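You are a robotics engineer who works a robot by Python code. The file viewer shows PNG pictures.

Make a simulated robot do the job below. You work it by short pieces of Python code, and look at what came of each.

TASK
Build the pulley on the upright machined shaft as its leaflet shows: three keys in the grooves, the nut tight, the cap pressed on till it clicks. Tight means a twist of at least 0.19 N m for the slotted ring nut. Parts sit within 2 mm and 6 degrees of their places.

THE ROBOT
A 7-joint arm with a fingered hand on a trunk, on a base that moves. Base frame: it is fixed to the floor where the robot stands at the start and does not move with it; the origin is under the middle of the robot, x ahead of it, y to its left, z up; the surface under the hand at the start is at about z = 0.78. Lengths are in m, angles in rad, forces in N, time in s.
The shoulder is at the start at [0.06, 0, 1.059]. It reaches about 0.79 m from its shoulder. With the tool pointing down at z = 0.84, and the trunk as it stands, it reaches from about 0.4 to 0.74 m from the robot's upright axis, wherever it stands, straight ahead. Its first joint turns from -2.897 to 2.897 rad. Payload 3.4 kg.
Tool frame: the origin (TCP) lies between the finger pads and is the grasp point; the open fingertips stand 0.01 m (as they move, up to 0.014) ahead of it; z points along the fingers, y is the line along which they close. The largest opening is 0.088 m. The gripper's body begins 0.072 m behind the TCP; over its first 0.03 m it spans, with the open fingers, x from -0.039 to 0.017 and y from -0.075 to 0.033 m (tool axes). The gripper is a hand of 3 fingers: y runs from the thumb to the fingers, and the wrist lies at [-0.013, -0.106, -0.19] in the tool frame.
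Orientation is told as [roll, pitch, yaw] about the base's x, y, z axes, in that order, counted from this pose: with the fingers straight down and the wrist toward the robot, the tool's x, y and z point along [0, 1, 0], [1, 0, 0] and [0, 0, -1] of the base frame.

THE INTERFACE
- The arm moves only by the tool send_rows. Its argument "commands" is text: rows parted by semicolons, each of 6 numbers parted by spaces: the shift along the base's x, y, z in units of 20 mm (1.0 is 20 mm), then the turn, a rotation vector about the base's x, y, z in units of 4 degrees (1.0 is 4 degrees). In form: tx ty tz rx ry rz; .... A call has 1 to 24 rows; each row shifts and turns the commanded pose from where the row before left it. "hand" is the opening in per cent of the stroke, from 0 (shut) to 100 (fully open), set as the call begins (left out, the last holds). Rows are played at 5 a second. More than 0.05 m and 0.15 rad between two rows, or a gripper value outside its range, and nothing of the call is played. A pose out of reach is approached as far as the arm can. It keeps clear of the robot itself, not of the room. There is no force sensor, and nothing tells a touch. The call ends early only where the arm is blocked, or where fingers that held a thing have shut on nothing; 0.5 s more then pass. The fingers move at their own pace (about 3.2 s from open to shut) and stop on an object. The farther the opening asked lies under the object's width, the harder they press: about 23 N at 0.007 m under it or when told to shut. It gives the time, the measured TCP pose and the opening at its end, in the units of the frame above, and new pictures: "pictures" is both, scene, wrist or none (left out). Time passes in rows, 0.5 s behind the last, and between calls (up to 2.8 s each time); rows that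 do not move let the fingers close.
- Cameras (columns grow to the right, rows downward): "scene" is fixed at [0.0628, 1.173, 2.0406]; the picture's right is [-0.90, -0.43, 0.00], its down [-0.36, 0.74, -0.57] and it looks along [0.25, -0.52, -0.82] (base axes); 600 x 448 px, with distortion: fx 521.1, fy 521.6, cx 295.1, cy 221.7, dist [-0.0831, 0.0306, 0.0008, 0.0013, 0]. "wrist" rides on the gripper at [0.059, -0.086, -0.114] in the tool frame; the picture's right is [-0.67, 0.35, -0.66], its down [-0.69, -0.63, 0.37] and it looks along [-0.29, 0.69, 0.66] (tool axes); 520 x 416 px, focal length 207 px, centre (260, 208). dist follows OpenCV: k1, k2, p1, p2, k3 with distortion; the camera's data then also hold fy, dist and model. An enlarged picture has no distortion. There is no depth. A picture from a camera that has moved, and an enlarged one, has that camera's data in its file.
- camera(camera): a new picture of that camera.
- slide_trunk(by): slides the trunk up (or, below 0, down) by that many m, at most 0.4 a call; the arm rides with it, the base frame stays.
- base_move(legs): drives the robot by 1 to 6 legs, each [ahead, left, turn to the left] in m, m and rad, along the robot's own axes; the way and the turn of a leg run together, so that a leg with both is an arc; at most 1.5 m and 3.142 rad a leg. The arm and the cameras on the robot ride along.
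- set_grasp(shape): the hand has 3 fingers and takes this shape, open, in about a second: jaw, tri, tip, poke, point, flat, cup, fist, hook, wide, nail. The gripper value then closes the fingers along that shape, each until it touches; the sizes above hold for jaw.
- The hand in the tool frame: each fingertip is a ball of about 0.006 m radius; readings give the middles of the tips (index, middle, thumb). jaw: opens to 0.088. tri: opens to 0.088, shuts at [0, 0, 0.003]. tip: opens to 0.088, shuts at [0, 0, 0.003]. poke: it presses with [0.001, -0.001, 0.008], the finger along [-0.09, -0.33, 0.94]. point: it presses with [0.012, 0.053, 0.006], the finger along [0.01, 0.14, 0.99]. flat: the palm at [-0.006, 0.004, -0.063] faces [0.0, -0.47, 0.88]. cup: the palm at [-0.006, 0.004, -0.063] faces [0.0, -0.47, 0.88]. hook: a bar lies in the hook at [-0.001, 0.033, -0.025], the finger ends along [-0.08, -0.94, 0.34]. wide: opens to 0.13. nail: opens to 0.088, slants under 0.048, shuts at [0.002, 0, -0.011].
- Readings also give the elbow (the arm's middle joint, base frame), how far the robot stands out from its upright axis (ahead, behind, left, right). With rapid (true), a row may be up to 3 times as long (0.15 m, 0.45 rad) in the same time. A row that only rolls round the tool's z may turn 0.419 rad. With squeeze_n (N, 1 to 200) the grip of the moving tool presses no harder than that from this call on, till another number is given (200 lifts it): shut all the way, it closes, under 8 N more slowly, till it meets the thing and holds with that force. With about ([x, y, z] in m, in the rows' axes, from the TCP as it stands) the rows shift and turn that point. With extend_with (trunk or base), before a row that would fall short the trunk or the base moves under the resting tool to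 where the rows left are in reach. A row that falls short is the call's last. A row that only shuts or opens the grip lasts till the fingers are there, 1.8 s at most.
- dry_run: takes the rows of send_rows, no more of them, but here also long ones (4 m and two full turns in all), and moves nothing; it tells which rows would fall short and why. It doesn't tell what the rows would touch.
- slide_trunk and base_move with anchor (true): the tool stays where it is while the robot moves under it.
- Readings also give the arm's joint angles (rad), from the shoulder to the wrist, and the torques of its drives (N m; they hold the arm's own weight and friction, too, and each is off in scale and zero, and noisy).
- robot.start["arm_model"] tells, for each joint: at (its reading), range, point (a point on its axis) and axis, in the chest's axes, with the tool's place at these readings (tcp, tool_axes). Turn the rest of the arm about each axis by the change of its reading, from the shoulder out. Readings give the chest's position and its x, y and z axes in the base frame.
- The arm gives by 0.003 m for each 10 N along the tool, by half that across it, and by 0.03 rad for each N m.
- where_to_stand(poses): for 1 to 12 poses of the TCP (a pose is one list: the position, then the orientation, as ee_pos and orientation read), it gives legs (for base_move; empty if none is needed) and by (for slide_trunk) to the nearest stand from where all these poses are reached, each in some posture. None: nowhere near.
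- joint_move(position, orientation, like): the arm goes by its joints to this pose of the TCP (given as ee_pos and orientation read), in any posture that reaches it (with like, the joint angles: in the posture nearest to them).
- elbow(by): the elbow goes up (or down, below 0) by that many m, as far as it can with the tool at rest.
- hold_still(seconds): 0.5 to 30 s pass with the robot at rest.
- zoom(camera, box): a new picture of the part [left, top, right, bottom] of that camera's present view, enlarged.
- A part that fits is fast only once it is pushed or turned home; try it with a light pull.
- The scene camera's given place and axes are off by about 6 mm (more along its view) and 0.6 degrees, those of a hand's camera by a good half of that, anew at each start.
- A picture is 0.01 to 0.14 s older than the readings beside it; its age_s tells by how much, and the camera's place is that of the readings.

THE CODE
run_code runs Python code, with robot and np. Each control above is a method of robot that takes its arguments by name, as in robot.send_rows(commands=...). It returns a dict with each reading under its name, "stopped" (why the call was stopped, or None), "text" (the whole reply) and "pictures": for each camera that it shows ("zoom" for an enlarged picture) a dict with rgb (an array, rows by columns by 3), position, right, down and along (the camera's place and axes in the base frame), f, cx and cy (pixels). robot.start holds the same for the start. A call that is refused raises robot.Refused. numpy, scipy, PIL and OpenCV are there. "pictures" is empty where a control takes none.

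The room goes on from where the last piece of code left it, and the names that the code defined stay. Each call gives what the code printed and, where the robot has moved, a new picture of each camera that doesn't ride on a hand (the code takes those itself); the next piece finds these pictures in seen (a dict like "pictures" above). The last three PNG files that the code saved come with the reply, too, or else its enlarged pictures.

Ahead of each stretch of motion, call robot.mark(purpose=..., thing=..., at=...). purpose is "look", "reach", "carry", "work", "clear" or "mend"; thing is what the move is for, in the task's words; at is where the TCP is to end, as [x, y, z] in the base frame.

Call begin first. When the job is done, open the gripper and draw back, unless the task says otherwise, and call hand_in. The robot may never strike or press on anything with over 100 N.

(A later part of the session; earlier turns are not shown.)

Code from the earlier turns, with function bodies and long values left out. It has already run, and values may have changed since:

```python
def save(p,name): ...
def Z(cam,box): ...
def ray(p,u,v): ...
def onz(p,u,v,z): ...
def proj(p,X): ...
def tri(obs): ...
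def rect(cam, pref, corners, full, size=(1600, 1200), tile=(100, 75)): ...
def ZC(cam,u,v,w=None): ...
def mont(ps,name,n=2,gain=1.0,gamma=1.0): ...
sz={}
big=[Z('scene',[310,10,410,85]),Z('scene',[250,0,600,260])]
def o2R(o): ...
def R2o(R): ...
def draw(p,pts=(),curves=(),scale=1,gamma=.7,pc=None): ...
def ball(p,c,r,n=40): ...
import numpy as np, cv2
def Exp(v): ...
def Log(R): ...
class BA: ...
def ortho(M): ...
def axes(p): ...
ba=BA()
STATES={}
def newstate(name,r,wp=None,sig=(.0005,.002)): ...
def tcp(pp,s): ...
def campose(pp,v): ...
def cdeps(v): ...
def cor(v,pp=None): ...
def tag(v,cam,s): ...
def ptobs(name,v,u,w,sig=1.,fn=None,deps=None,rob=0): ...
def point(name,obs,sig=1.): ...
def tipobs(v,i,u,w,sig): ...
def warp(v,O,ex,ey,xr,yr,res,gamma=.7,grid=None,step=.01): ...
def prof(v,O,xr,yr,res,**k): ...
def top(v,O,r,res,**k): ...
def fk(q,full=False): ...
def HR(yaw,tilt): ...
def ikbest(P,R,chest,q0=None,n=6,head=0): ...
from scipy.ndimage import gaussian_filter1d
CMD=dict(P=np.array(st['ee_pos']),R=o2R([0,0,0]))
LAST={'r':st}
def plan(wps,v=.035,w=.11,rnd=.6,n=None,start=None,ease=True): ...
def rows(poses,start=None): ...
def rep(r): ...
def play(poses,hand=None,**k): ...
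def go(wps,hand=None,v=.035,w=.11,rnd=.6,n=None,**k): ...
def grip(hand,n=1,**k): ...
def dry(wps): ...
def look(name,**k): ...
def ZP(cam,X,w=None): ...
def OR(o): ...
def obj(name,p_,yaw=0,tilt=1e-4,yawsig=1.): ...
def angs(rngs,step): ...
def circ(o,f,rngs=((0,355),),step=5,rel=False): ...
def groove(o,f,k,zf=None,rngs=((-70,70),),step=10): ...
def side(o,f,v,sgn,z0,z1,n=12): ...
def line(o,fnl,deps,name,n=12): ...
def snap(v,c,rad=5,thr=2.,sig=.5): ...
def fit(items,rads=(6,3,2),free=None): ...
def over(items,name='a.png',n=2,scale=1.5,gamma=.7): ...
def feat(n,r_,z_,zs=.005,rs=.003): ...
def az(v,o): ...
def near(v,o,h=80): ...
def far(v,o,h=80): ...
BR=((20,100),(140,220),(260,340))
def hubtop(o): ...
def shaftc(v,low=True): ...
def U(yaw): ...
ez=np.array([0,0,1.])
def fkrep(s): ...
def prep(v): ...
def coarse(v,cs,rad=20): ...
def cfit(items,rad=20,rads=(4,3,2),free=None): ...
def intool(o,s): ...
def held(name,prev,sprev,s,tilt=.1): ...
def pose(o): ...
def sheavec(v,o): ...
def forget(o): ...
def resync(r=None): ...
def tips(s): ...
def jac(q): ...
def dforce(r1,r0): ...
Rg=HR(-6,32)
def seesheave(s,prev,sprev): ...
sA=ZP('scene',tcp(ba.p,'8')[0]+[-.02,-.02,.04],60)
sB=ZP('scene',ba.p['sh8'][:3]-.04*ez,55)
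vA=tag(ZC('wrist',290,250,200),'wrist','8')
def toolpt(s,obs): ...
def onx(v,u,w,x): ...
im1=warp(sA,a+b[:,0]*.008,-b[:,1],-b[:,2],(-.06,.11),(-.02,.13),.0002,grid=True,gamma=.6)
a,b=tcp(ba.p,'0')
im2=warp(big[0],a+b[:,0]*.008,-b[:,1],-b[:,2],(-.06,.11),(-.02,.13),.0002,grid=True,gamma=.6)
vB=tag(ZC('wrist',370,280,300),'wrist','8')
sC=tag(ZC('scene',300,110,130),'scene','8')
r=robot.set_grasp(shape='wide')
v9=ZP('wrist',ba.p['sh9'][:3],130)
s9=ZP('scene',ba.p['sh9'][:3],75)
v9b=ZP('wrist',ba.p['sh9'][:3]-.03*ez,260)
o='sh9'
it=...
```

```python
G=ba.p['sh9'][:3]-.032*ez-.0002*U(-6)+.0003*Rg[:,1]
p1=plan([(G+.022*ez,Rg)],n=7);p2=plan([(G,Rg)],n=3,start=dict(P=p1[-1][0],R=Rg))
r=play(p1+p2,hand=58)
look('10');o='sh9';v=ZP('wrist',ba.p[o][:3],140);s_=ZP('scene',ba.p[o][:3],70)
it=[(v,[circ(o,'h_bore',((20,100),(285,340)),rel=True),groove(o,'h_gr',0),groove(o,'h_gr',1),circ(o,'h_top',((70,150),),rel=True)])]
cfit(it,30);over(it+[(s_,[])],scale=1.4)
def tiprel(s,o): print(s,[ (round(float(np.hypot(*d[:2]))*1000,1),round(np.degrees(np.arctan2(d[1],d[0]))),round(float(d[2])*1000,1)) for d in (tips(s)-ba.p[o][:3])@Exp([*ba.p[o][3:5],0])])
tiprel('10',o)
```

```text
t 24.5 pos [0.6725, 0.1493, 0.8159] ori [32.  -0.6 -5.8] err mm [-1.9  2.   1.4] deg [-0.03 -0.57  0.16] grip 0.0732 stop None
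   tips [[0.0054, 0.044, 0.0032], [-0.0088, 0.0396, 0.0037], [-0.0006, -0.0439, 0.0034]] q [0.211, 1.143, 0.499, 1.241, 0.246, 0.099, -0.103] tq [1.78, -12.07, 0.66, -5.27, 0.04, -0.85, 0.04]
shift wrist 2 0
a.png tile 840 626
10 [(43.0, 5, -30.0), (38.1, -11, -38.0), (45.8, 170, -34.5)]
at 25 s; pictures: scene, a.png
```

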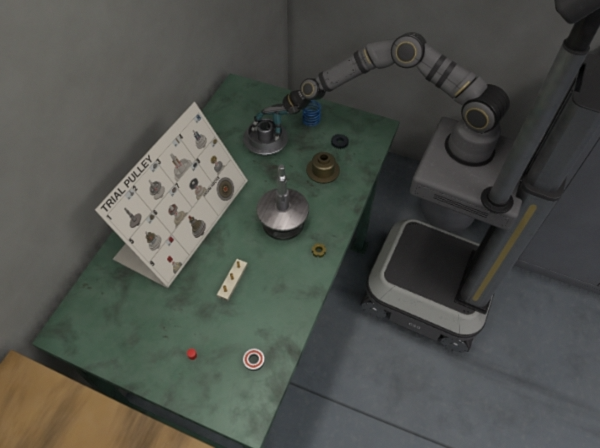

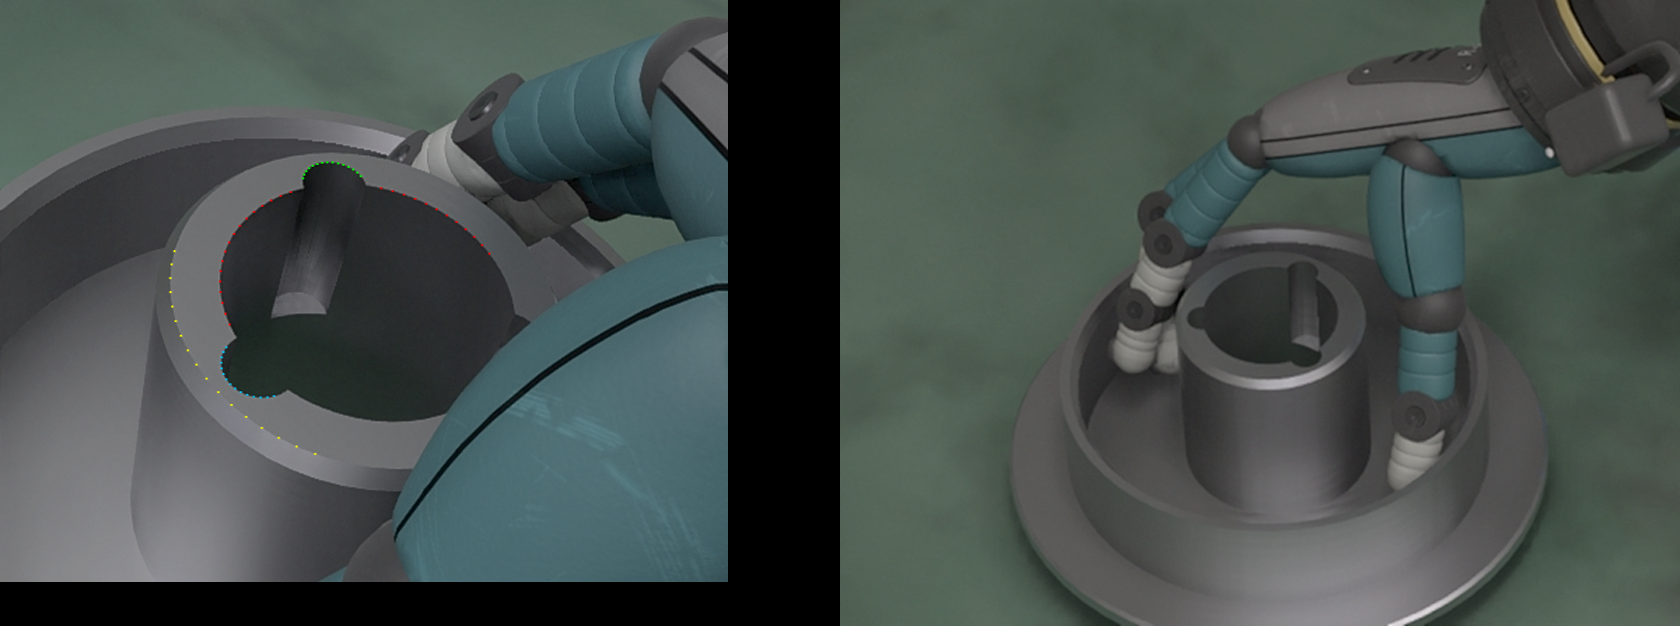

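```python
print(dforce(r,STATES['5']['r']))
r=go([(CMD['P']-.003*ez,None)],hand=100,n=5);print(dforce(r,STATES['5']['r']))
ba.p['sh9'][3:5]=0
it=seesheave('11','sh9','10');tiprel('11','sh11');over(it,scale=1.4)
```

```text
[-2.3  2.6  1.9]
t 27.1 pos [0.6774, 0.1484, 0.8164] ori [32.  -1.9 -6. ] err mm [3.  1.1 4.9] deg [-0.23 -1.93  0.04] grip 0.1251 stop None
   tips [[0.0044, 0.0696, -0.0119], [-0.0092, 0.0528, -0.008], [-0.007, -0.0431, 0.0002]] q [0.218, 1.154, 0.515, 1.232, 0.237, 0.082, -0.119] tq [2.42, -6.51, -2.29, 1.01, -0.02, 1.36, 0.13]
[10.   5.8  6.7]
shift wrist 36 8
shift scene 1 -11
sh11 pos [681.23 141.08 846.48] axis lean x,y deg [-1.02  2.59] yaw 26.3 sd [0.76 0.62 0.91 0.24 0.19 0.24]
in tool [  9.5608   4.8448 -29.0981] [ 0.5669  0.0124 -0.8237]
11 [(65.2, -1, -16.3), (48.4, -10, -27.4), (47.6, 170, -34.1)]
a.png tile 840 626
at 27 s; pictures: scene, a.png
```

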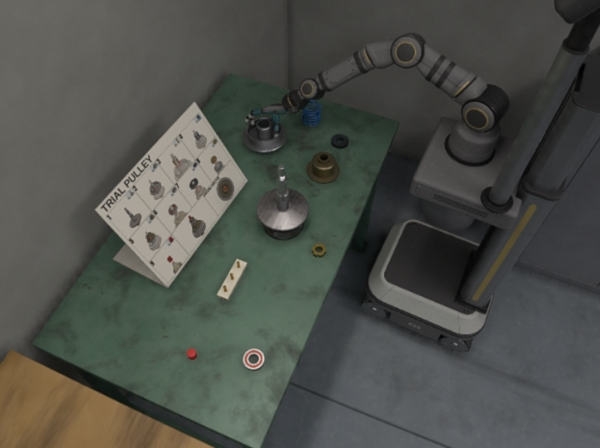

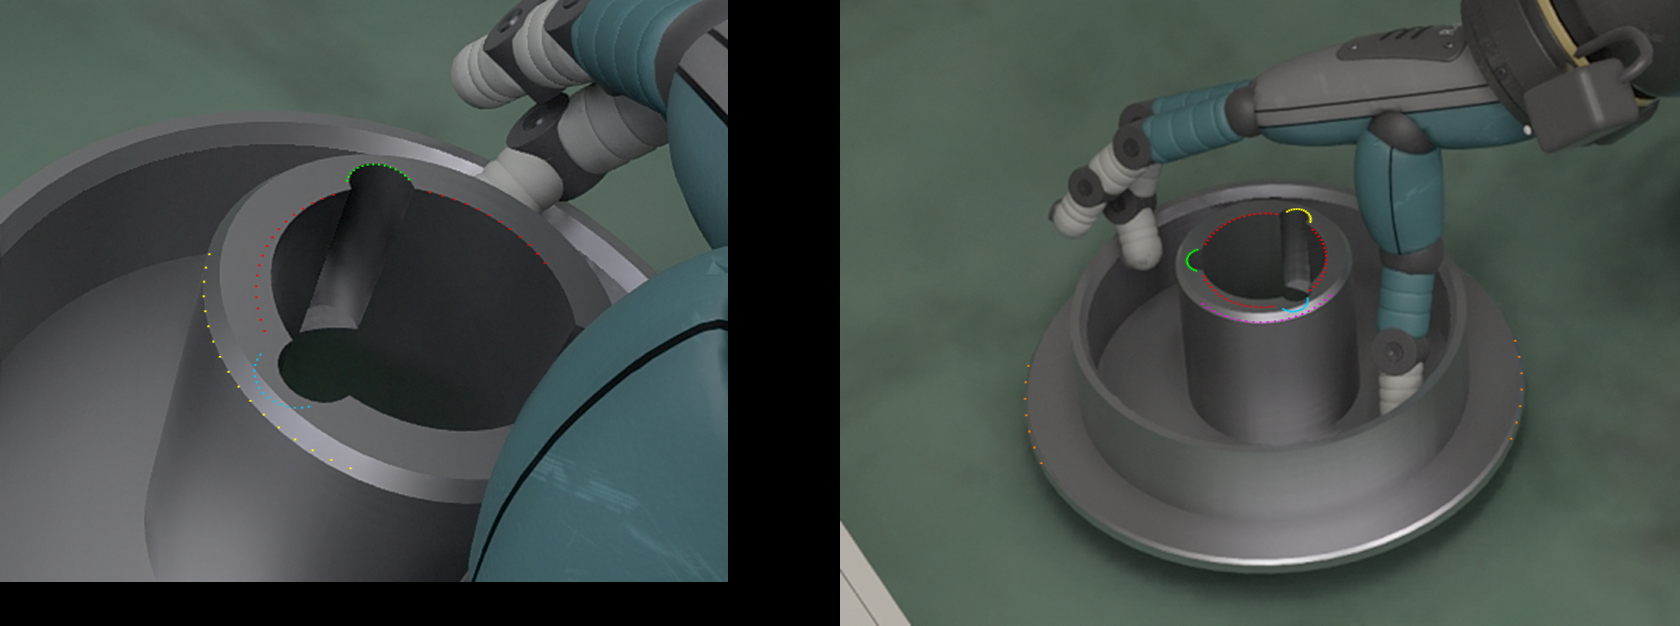

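```python
forget('sh11');ba.solve()
robot.mark(purpose='mend',thing='sliding pulley half (sheave)',at=[.69,.16,.875])
P_=CMD['P'].copy()
r=play([(P_+z*ez,Rg) for z in (.005,.009,.011,.012,.014,.022,.036,.05,.056)],hand=62)
r=robot.set_grasp(shape='jaw');rep(r)
look('12');o='sh12';obj(o,[.679,.143,.8464],27)
v=ZP('wrist',ba.p[o][:3],130);s_=ZP('scene',ba.p[o][:3],75)
it=[(v,[circ(o,'h_bore',((20,100),(140,180),(300,340)),rel=True),groove(o,'h_gr',0),groove(o,'h_gr',1),circ(o,'h_top',((30,150),),rel=True)]),(s_,sheavec(s_,o))]
cfit(it,44);pose(o);over(it,scale=1.3)
```

```text
t 29.1 pos [0.6743, 0.1466, 0.8411] ori [32.2 -0.2 -6.1] err mm [ -0.1  -0.7 -26.4] deg [ 0.17 -0.25 -0.13] grip 0.0794 stop stopped in row 7: the held thing left the tool; the commanded pose is now the measured one
   tips [[0.0046, 0.0462, 0.0037], [-0.0089, 0.0459, 0.003], [-0.0001, -0.0466, 0.0021]] q [0.201, 1.072, 0.469, 1.26, 0.264, 0.147, -0.066] tq [-0.13, -13.3, 2.35, -4.71, 0.07, -0.29, 0.03]
time: 29.1
ee_pos: [0.6743, 0.1466, 0.8411]
orientation: [0.562, -0.004, -0.107]
grip_width: 0.0794
shape: wide
fingertips: [[0.0046, 0.0462, 0.0037], [-0.0089, 0.0459, 0.003], [-0.0001, -0.0466, 0.0021]]
joint angles: [0.201, 1.072, 0.469, 1.26, 0.264, 0.147, -0.066]
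joint torques: [-0.13, -13.3, 2.35, -4.71, 0.07, -0.29, 0.03]
elbow: [0.2987, -0.03, 1.1595]
joints allow a turn about the tool's z of: [1.047, -1.047]
trunk travel left (down, up): [-0.532, 0.058]
robot x, y, heading: [0.0015, -0.0008, 0.005]
stands out: [0.735, 0.245, 0.25, 0.237]
chest position: [0.0002, 0.0002, 1.0577]
chest axes: [[1.0, 0.0, -0.0002], [0.0, 1.0, -0.0006], [0.0002, 0.0006, 1.0]]
stopped in row 7: the held thing left the tool; the commanded pose is now the measured one
t 30.0 pos [0.6743, 0.1464, 0.841] ori [32.2 -0.2 -6.1] err mm [ -0.1  -0.9 -26.5] deg [ 0.17 -0.25 -0.13] grip 0.0817 stop None
   tips [[0.0049, 0.0493, 0.0015], [-0.0088, 0.0493, 0.0038], [-0.0005, -0.05, 0.0012]] q [0.201, 1.072, 0.469, 1.258, 0.264, 0.147, -0.066] tq [0.02, -13.73, 2.54, -4.56, 0.09, -0.4, -0.03]
shift wrist 5 1
shift scene 0 -1
sh12 pos [679.17 142.33 846.24] axis lean x,y deg [0. 0.] yaw 29.77 sd [0.75 0.61 0.91 0.01 0.01 0.21]
a.png tile 780 581
at 30 s; pictures: scene, a.png
```

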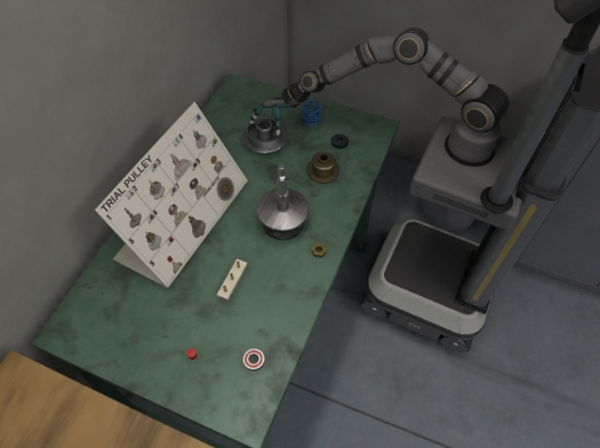

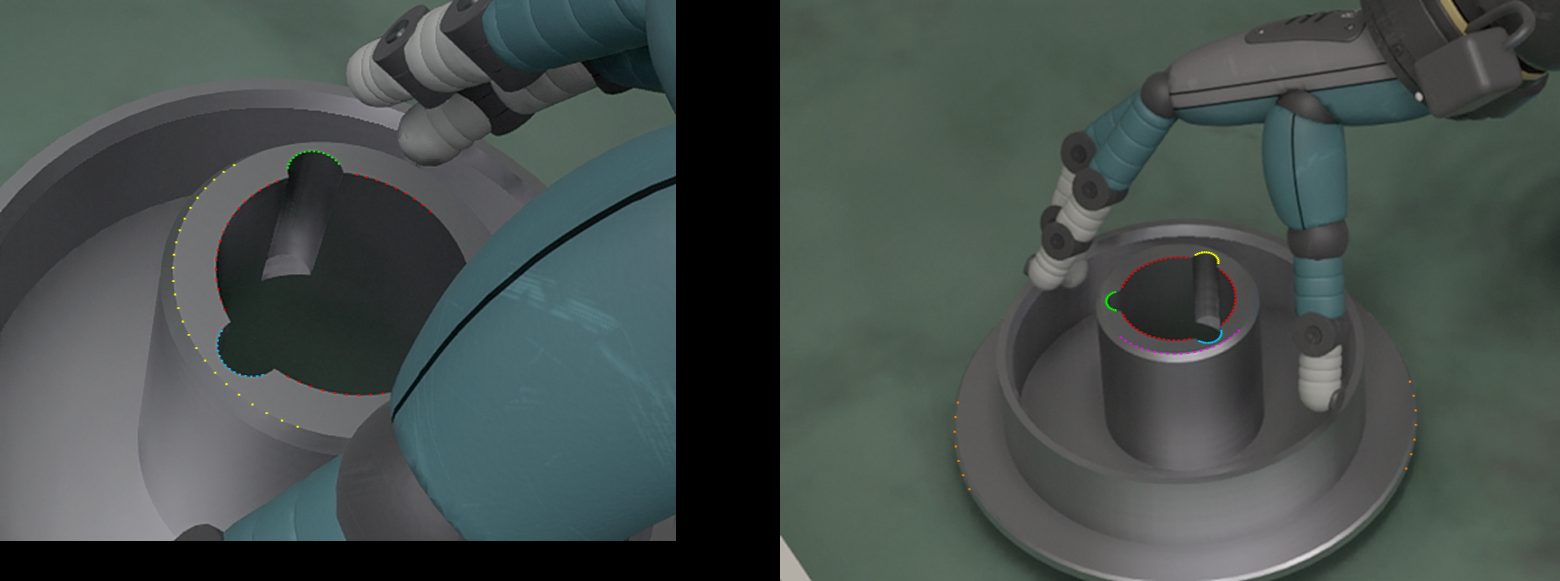

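```python
resync()
def play(poses,hand=None,**k):
    nch=int(np.ceil(len(poses)/24));sz_=int(np.ceil(len(poses)/nch))
    for i in range(0,len(poses),sz_):
        ch=poses[i:i+sz_];kw=dict(k)
        if hand is not None and i==0: kw['hand']=hand
        r=robot.send_rows(commands=rows(ch),**kw);CMD.update(P=ch[-1][0].copy(),R=ch[-1][1].copy());rep(r)
        if r['stopped'] or 'short' in r['text']:
            print(r['text'][-400:])
            if 'now the measured' in r['text']: resync(r)
            break
    return r
spr=onz(cor(sz['spring']),236,655-447,.782);print('spring',spr,'cover',ba.p['cover_top'],'gear',ba.p['gear_top'])
def powerpose(top,yaw,tilt=70,c=(0,.002,-.032),h0=-.016):
    R=HR(yaw,tilt);return np.array(top)+h0*ez-R@np.array(c),R
for yaw in(-30,-35,-40):
    P_,R_=powerpose(ba.p['sh12'][:3],yaw);m,q=ikbest(P_,R_,np.array([0,0,1.059]),LAST['r']['joint angles'],n=1);pts=fk(q,True)[2]+[0,0,1.059]
    print(yaw,P_,m,q,'elbow',pts[3],'wrist',pts[5],'j7',pts[6],[round(np.hypot(*(w-x)[:2]),3) for w in(pts[5],pts[6]) for x in(spr,ba.p['cover_top'])])
top_=ba.p['sh12'][:3];S=ba.p['shaft'][:3]
dry([powerpose(top_+.04*ez,-35),powerpose(top_,-35),powerpose(top_+.1*ez,-35),powerpose([.58,.27,1.12],-50),powerpose(S+.085*ez,-61),powerpose(S-.101*ez,-61)])
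```

```text
spring [ 0.5798 -0.0051  0.782 ] cover [0.4504 0.1828 0.8441] gear [0.451  0.0503 0.7958]
-30 [0.6925 0.1694 0.8193] 0.7494167312258222 [ 0.2062  1.3101  0.4911  1.3442 -0.4181 -0.6341  1.1054] elbow [ 0.3178 -0.0382  1.0971] wrist [0.5094 0.0641 0.8723] j7 [0.5721 0.0885 0.8532] [np.float64(0.099), np.float64(0.133), np.float64(0.094), np.float64(0.154)]
-35 [0.6948 0.1681 0.8193] 0.6317212748340697 [ 0.3544  1.4278  0.7605  1.3667 -0.2602 -0.6373  0.6991] elbow [ 0.3139 -0.0694  1.0717] wrist [0.5032 0.0792 0.8723] j7 [0.5678 0.098  0.8532] [np.float64(0.114), np.float64(0.116), np.float64(0.104), np.float64(0.145)]
-40 [0.697  0.1666 0.8193] 0.7022880574148216 [ 0.2402  1.3572  0.6336  1.377  -0.0913 -0.7283  0.7539] elbow [ 0.3183 -0.0432  1.0873] wrist [0.4984 0.0947 0.8723] j7 [0.5644 0.1079 0.8532] [np.float64(0.129), np.float64(0.1), np.float64(0.114), np.float64(0.136)]
every row is in reach
fingertips at the last pose, as now bent (base frame): [[0.525, 0.39, 0.907], [0.522, 0.388, 0.893], [0.475, 0.476, 0.903]]
at 32 s; pictures: scene
```

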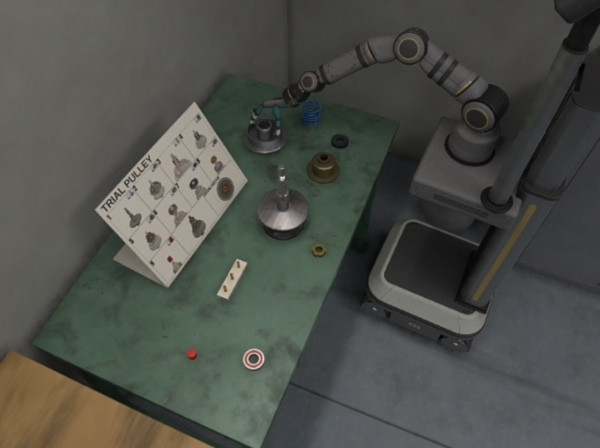

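```python
Pg,Rg=powerpose(top_,-35)
robot.mark(purpose='mend',thing='sliding pulley half (sheave)',at=Pg.tolist())
r=go([([.680,.152,.868],HR(-16,42)),(Pg+.03*ez,Rg)],hand=52)
look('13');o='sh12';v=ZP('wrist',ba.p[o][:3],200);s_=ZP('scene',ba.p[o][:3]+.01*ez,70);s2_=tag(ZC('scene',305,125,130),'scene','13')
ghost=lambda f,dz=.03:circ(o,f)['fn'](ba.p)+dz*ez
mont([draw(x,curves=[ghost('h_out'),ghost('h_out',.015),ghost('h_rimi')],pc=cor(x),scale=1.4) for x in (v,s_,s2_)],'a.png')
tiprel('13',o)
```

```text
t 34.6 pos [0.6942, 0.1679, 0.8502] ori [ 70.1  -0.1 -34.9] err mm [-0.6 -0.2  0.9] deg [ 0.07 -0.12  0.11] grip 0.0455 stop None
   tips [[0.0049, 0.0291, 0.0043], [-0.0088, 0.0291, 0.0022], [0.0, -0.0291, 0.0014]] q [0.571, 1.613, 1.136, 1.433, -0.157, -0.564, 0.166] tq [0.35, -11.57, 6.24, -0.98, -0.36, -0.33, -0.01]
a.png tile 840 626
13 [(44.4, 18, 7.1), (39.3, 12, -5.1), (44.0, 101, 3.5)]
at 35 s; pictures: scene, a.png
```

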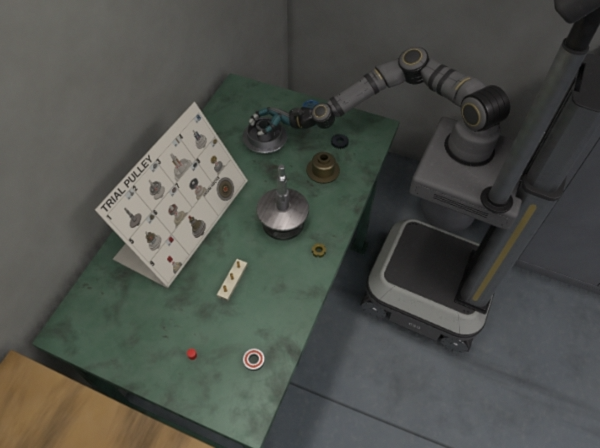

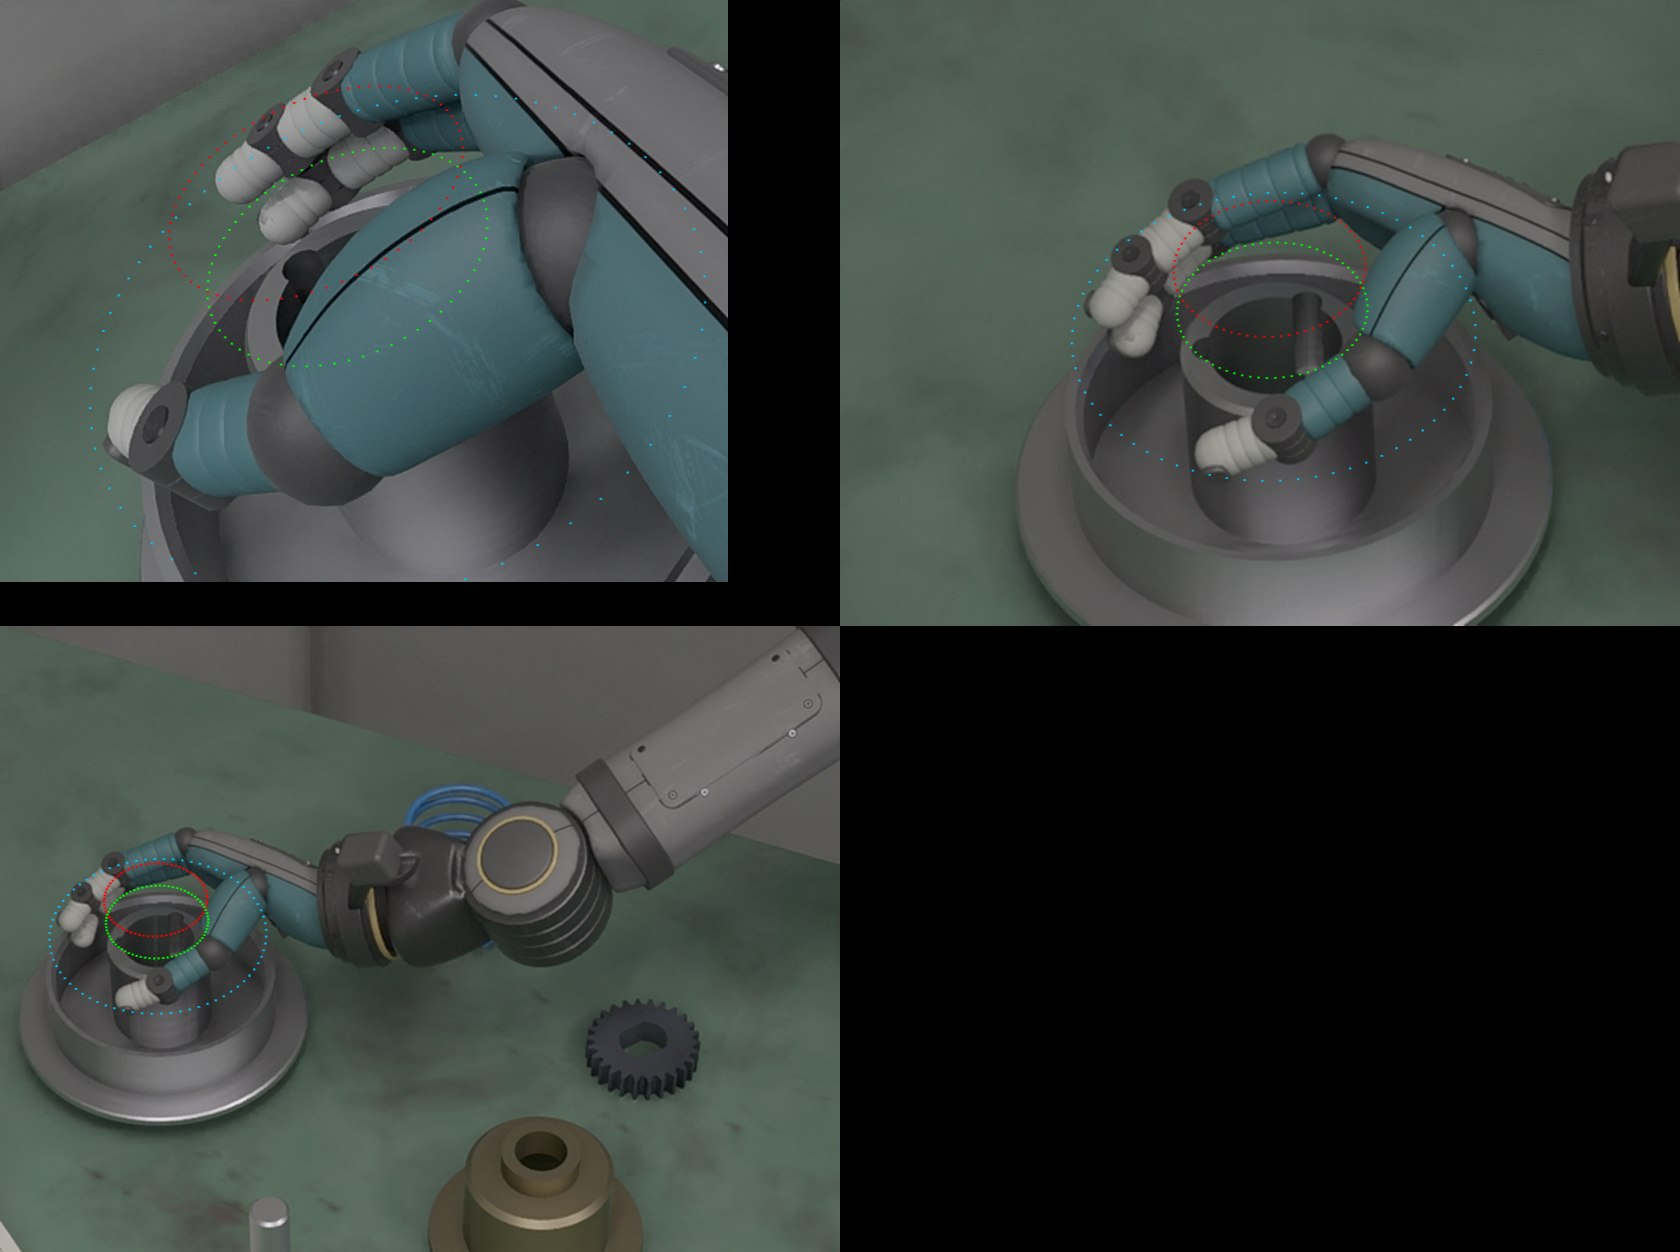

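```python
r13=LAST['r']
r=go([(Pg,Rg)],v=.01);print(dforce(r,r13))
look('14');o='sh12';v=ZP('wrist',ba.p[o][:3],200);s_=ZP('scene',ba.p[o][:3],70);s2_=tag(ZC('scene',305,135,130),'scene','14')
mont([draw(x,curves=[ghost('h_bore',0),ghost('h_rim',0)],pc=cor(x),scale=1.1) for x in (v,s_,s2_)],'a.png',n=3)
tiprel('14',o)
```

```text
t 36.0 pos [0.6941, 0.1682, 0.8175] ori [ 70.1  -0.1 -34.8] err mm [-0.7  0.1 -1.8] deg [ 0.07 -0.12  0.22] grip 0.0458 stop None
   tips [[0.0049, 0.0291, 0.0043], [-0.0088, 0.0291, 0.0022], [0.0, -0.0291, 0.0014]] q [0.553, 1.705, 1.131, 1.36, -0.271, -0.55, 0.213] tq [-0.67, -10.99, 5.51, -0.05, -0.36, -0.07, -0.03]
[ 1.5 -0.8  0.7]
a.png tile 660 492
14 [(44.3, 18, -25.6), (39.2, 12, -37.8), (44.3, 101, -29.2)]
at 36 s; pictures: scene, a.png
```

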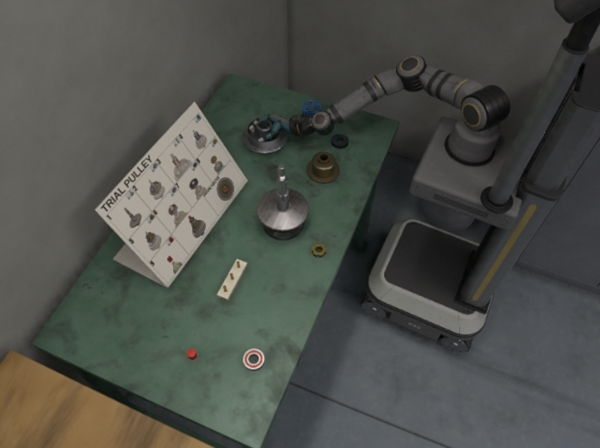

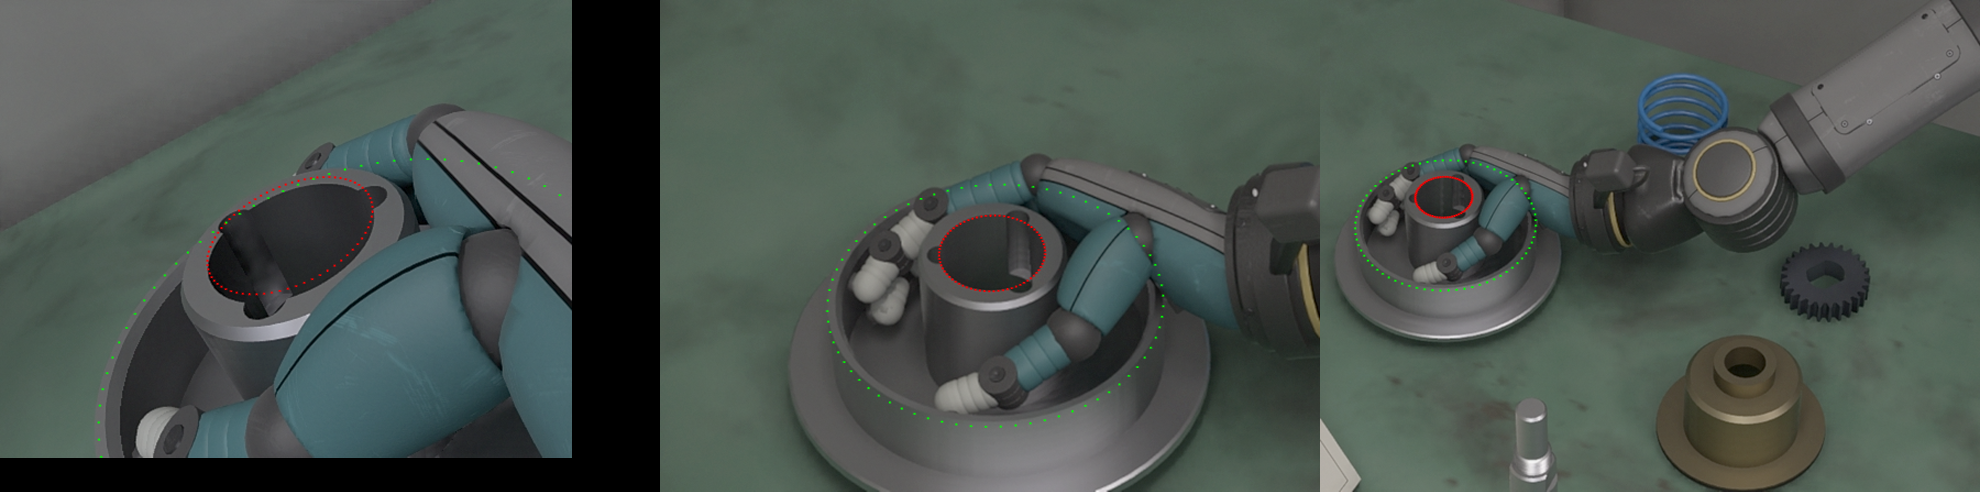

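```python
r14=LAST['r']
def wtop(o): return [circ(o,'h_bore',BR,rel=True),groove(o,'h_gr',1),groove(o,'h_gr',2),circ(o,'h_top',((60,130),(180,300)),rel=True)]
cfit([(v,wtop('sh12'))]);ba.show('wrist','st_14')
r=grip(0,n=8);print(dforce(r,r14))
def seesheave(s,prev,sprev,shaft=None):
    look(s);o='sh'+s;held(o,prev,sprev,s)
    v=ZP('wrist',ba.p[o][:3]+.005*ez,140);sc=ZP('scene',ba.p[o][:3]-.015*ez,75)
    it=[(v,wtop(o)),(sc,hubtop(o)+[circ(o,'h_top',((60,130),)),circ(o,'h_disc',((20,50),)),circ(o,'h_rim',((20,40),))])]
    cfit(it,30);pose(o);t_,R_=intool(o,s);print('in tool',t_*1000,R_[:,2]);tiprel(s,o);return it
print(intool('sh12','14'))
it=seesheave('15','sh12','14');over(it,scale=1.4)
```

```text
shift wrist 1 7
wrist [ 1.1   4.13 -0.75 -3.27 -1.45 -0.25] +- [0.69 0.73 0.6  1.56 1.35 1.98]
st_14 [ 0.89 -0.34  0.57  0.04  0.83  0.13] +- [0.3  0.34 0.35 1.73 1.77 1.85]
t 39.3 pos [0.6964, 0.1689, 0.818] ori [ 70.1   0.2 -34.8] err mm [ 1.6  0.8 -1.3] deg [0.24 0.11 0.22] grip 0.0255 stop None
   tips [[0.0043, 0.0181, 0.0014], [-0.0087, 0.0106, 0.0015], [-0.0001, -0.0143, 0.0002]] q [0.55, 1.707, 1.133, 1.356, -0.271, -0.55, 0.215] tq [0.13, -11.81, 4.94, -0.15, -0.32, -0.26, -0.27]
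[1.8 1.8 0.2]
(array([ 0.0162,  0.0013, -0.0373]), array([[ 0.3084,  0.1458,  0.94  ],
       [ 0.4284, -0.9036, -0.0004],
       [ 0.8493,  0.4028, -0.3411]]))
shift wrist 7 0
shift scene 4 -1
sh15 pos [679.43 142.63 846.04] axis lean x,y deg [0.06 0.06] yaw 29.9 sd [0.75 0.54 0.75 0.15 0.13 0.22]
in tool [ 15.8766   1.1754 -38.5147] [ 0.9414 -0.0017 -0.3374]
15 [(37.7, 29, -24.4), (30.8, 37, -36.7), (34.7, 82, -28.1)]
a.png tile 840 626
at 39 s; pictures: scene, a.png
```

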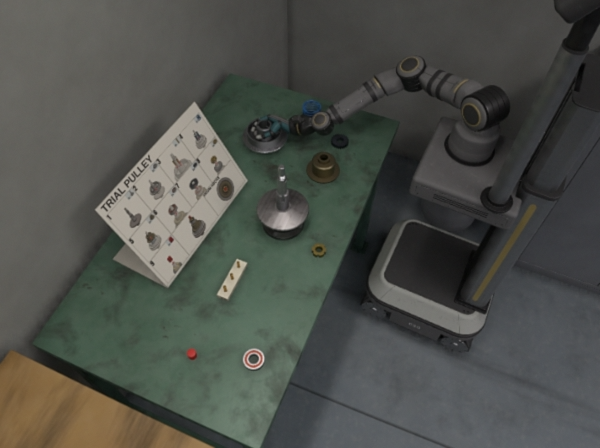

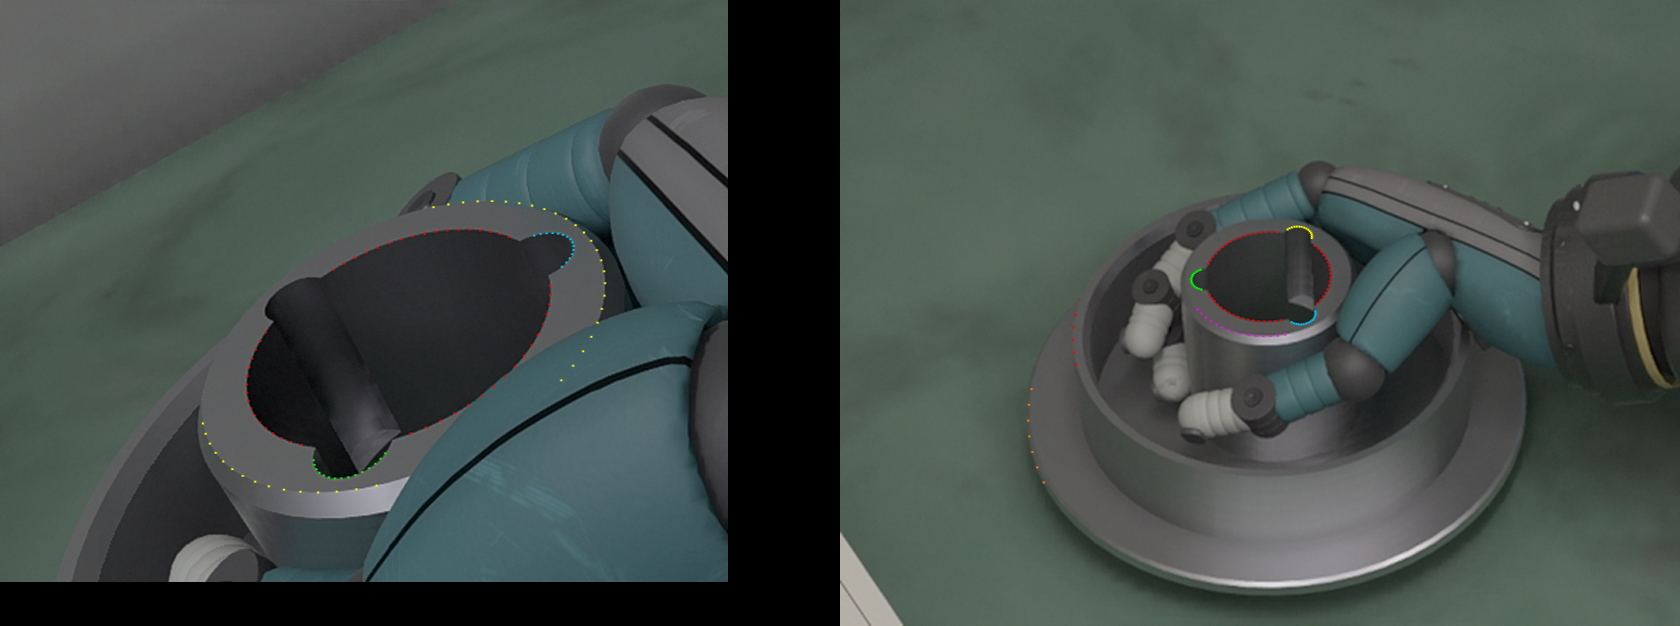

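```python
robot.mark(purpose='carry',thing='sliding pulley half (sheave)',at=powerpose(S-.101*ez,-61)[0].tolist())
r=go([(CMD['P']+.014*ez,None)],n=7);print(dforce(r,r14))
it=seesheave('16','sh15','15');over(it,scale=1.4)
```

```text
t 41.4 pos [0.6952, 0.1685, 0.8329] ori [ 70.3  -0.1 -34.8] err mm [ 0.4  0.4 -0.4] deg [ 0.21 -0.22  0.16] grip 0.0237 stop None
   tips [[0.0041, 0.0167, 0.0026], [-0.0087, 0.0106, 0.0015], [-0.0053, -0.0141, 0.0]] q [0.562, 1.662, 1.133, 1.401, -0.223, -0.567, 0.199] tq [-0.21, -20.86, 14.38, -1.23, -2.0, -1.71, 0.08]
[ -1.1   0.4 -18. ]
shift wrist 15 29
shift scene -1 12
sh16 pos [678.12 143.56 856.44] axis lean x,y deg [-1.53  5.42] yaw 30.67 sd [0.75 0.53 0.74 0.16 0.14 0.21]
in tool [ 12.0518   0.4197 -37.2832] [ 0.9581 -0.076  -0.2763]
16 [(39.0, 33, -19.9), (32.5, 41, -31.4), (35.1, 83, -25.8)]
a.png tile 840 626
at 41 s; pictures: scene, a.png
```

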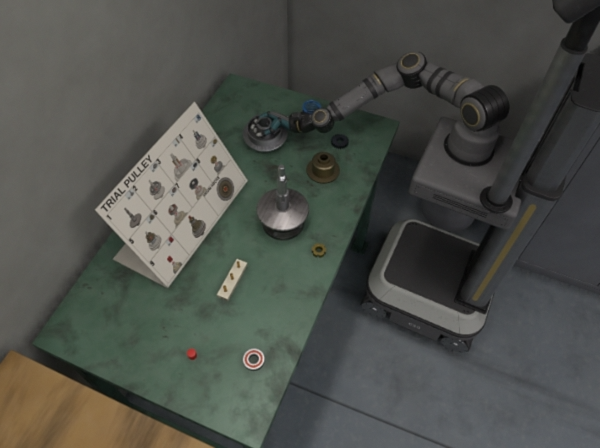

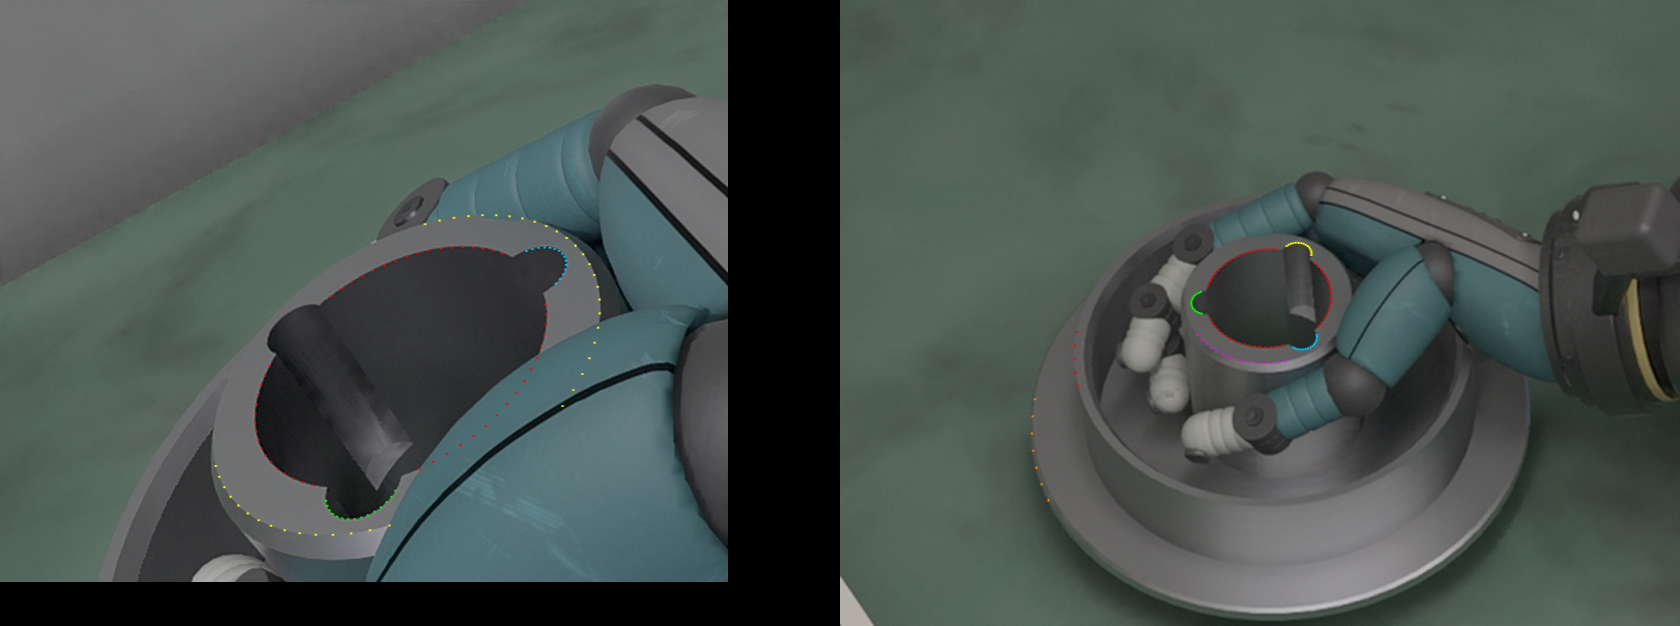

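```python
def target(o,s,top,yaw,lean=(0,0)):
    t_,R_=intool(o,s);Ro=Exp(np.radians([-lean[1],lean[0],0]))@Exp([0,0,np.radians(yaw)]);Rt=Ro@R_.T;return np.array(top)-Rt@t_,Rt
def wtop(o): return [circ(o,'h_bore',((20,100),(190,220),(260,340)),rel=True),groove(o,'h_gr',1,rngs=((-70,30),)),groove(o,'h_gr',2),circ(o,'h_top',((60,120),(210,300)),rel=True)]
r=go([target('sh16','16',ba.p['sh16'][:3]+.025*ez,30)],n=4);print(dforce(r,r14))
it=seesheave('17','sh16','16');over(it,scale=1.4)
```

```text
t 43.4 pos [0.6962, 0.1705, 0.8597] ori [ 73.6   4.3 -35.4] err mm [ 0.9 -0.7  0.1] deg [-0.27  0.12  0.17] grip 0.0236 stop None
   tips [[0.0041, 0.0167, 0.0026], [-0.0091, 0.0086, 0.001], [-0.0044, -0.0144, 0.0009]] q [0.592, 1.62, 1.168, 1.456, -0.145, -0.555, 0.222] tq [-0.6, -20.88, 15.13, -1.37, -1.94, -1.41, 0.07]
[ -2.6  -0.6 -18.1]
shift wrist 2 4
shift scene 3 5
sh17 pos [677.67 142.88 880.13] axis lean x,y deg [-0.11  2.67] yaw 30.07 sd [0.74 0.51 0.7  0.15 0.14 0.21]
in tool [ 10.9423   0.1744 -37.3668] [ 0.9641 -0.1024 -0.2451]
17 [(39.9, 33, -18.1), (32.7, 45, -29.6), (37.4, 82, -22.7)]
a.png tile 840 626
at 43 s; pictures: scene, a.png
```

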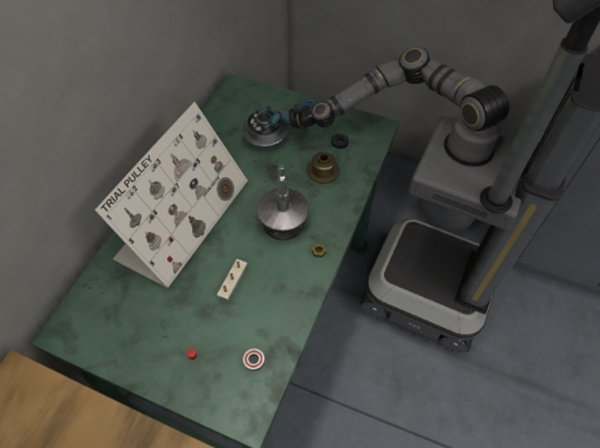

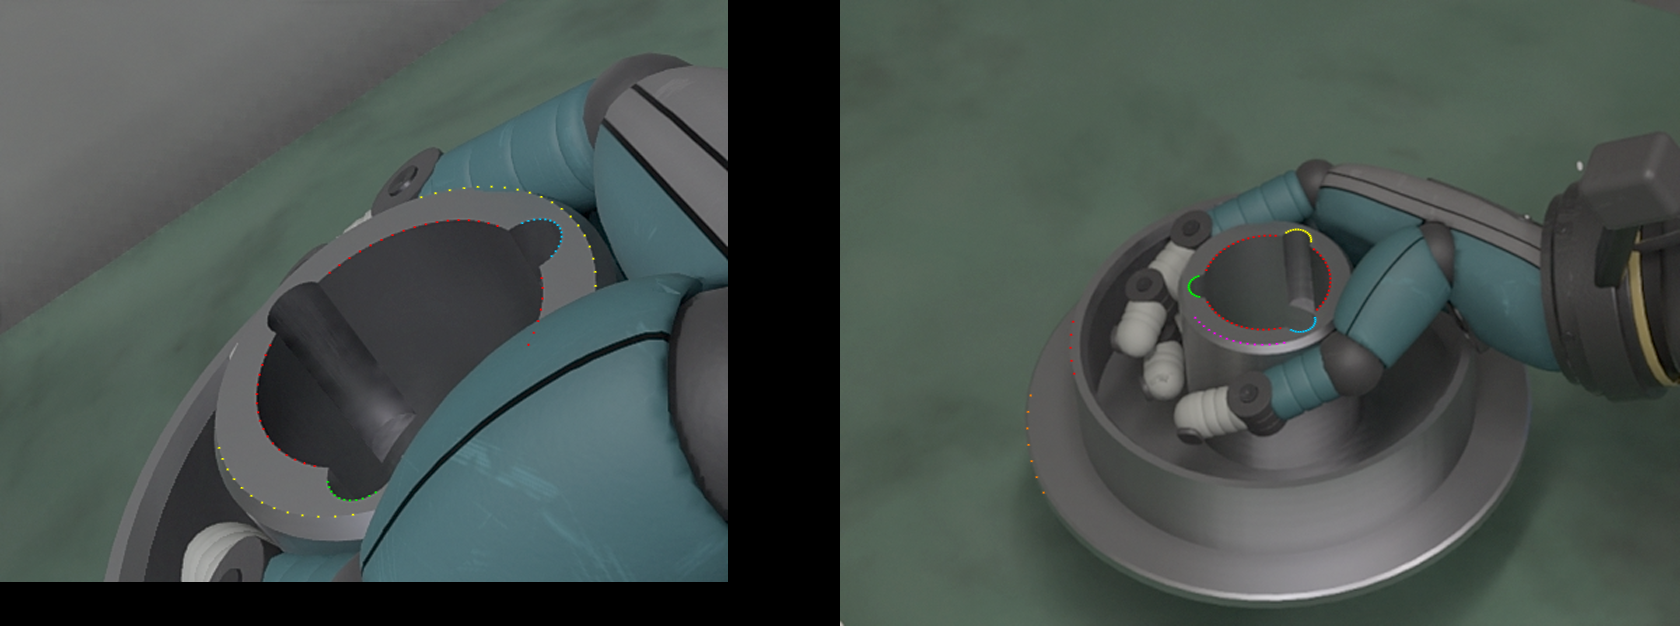

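```python
r=robot.hold_still(seconds=.6);rep(r)
it=seesheave('18','sh17','17');over(it,scale=1.2)
```

```text
t 44.0 pos [0.6945, 0.1722, 0.86] ori [ 73.6   4.2 -35.4] err mm [-0.8  1.   0.4] deg [-0.3   0.07  0.22] grip 0.0236 stop None
   tips [[0.0041, 0.0167, 0.0026], [-0.0091, 0.0086, 0.001], [-0.0044, -0.0144, 0.0009]] q [0.59, 1.62, 1.168, 1.456, -0.145, -0.555, 0.222] tq [-0.01, -20.34, 15.11, -1.68, -2.03, -1.36, 0.11]
shift wrist 0 0
shift scene 0 0
sh18 pos [677.1  144.46 881.08] axis lean x,y deg [-0.12  2.67] yaw 30.11 sd [0.74 0.49 0.69 0.15 0.14 0.21]
in tool [ 10.9287   0.154  -37.3548] [ 0.9637 -0.1039 -0.2461]
18 [(39.9, 33, -18.1), (32.7, 45, -29.6), (37.4, 82, -22.7)]
a.png tile 720 536
at 44 s; pictures: scene, a.png
```

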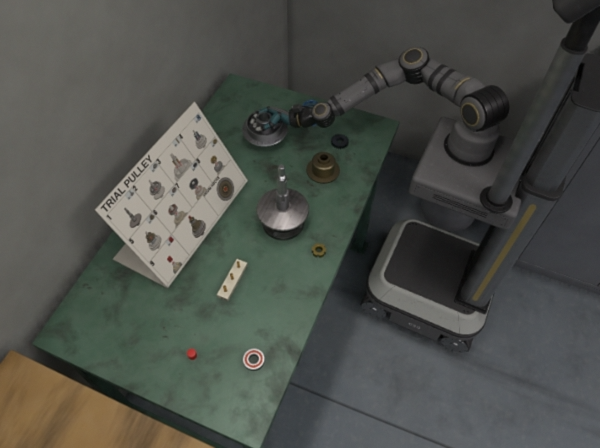

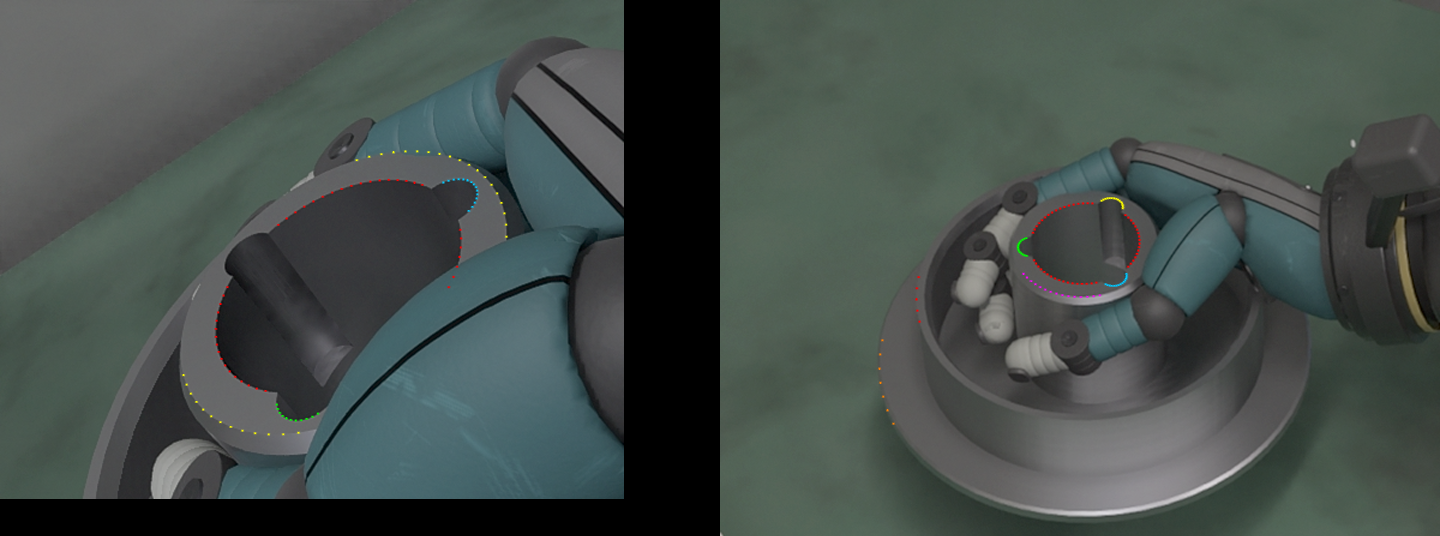

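```python
def smooth(wps,n,rnd=.12,ramp=.35):
    dense=plan(wps,v=.002,w=.006,n=400,rnd=0,ease=False);Ps=np.array([CMD['P']]+[d[0] for d in dense]);Rs_=[CMD['R']]+[d[1] for d in dense]
    if len(wps)>1:
        ext=np.r_[2*Ps[0]-Ps[:0:-1],Ps,2*Ps[-1]-Ps[-2::-1]];Ps=gaussian_filter1d(ext,rnd*400,axis=0,truncate=3)[400:801]
    t=(np.arange(n)+.5)/n;sp=np.sin(np.pi/2*np.minimum(1,np.minimum(t,1-t)/ramp));idx=np.round(np.cumsum(sp)/sp.sum()*400).astype(int)
    return [(Ps[i],Rs_[i]) for i in idx]
for n in ba.pr:
    if n.startswith('st_'): ba.pr[n][1][:3]=.0007
newstate.__defaults__=(None,(.0007,.002))
r=play(smooth([target('sh18','18',[.668,.157,.955],27,(0,2.3))],10))
it=seesheave('19','sh18','18');over(it,scale=1.2)
```

```text
t 46.9 pos [0.6877, 0.1838, 0.9329] ori [ 73.6   4.6 -38.3] err mm [ 0.7 -0.  -1.3] deg [-0.12  0.23  0.27] grip 0.0236 stop None
   tips [[0.004, 0.017, 0.0004], [-0.0091, 0.0086, 0.001], [-0.0044, -0.0144, 0.0009]] q [0.604, 1.454, 1.248, 1.599, 0.148, -0.675, 0.073] tq [0.39, -19.1, 15.69, -3.09, -2.48, -0.82, 0.06]
shift wrist 1 1
shift scene -1 1
sh19 pos [669.07 157.21 953.16] axis lean x,y deg [-0.19  2.5 ] yaw 27.19 sd [0.8  0.62 0.81 0.15 0.14 0.21]
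in tool [ 10.4543   0.2366 -37.1546] [ 0.9633 -0.1105 -0.2447]
19 [(37.9, 28, -17.3), (32.6, 43, -29.1), (37.4, 79, -22.0)]
a.png tile 720 536
at 47 s; pictures: scene, a.png
```

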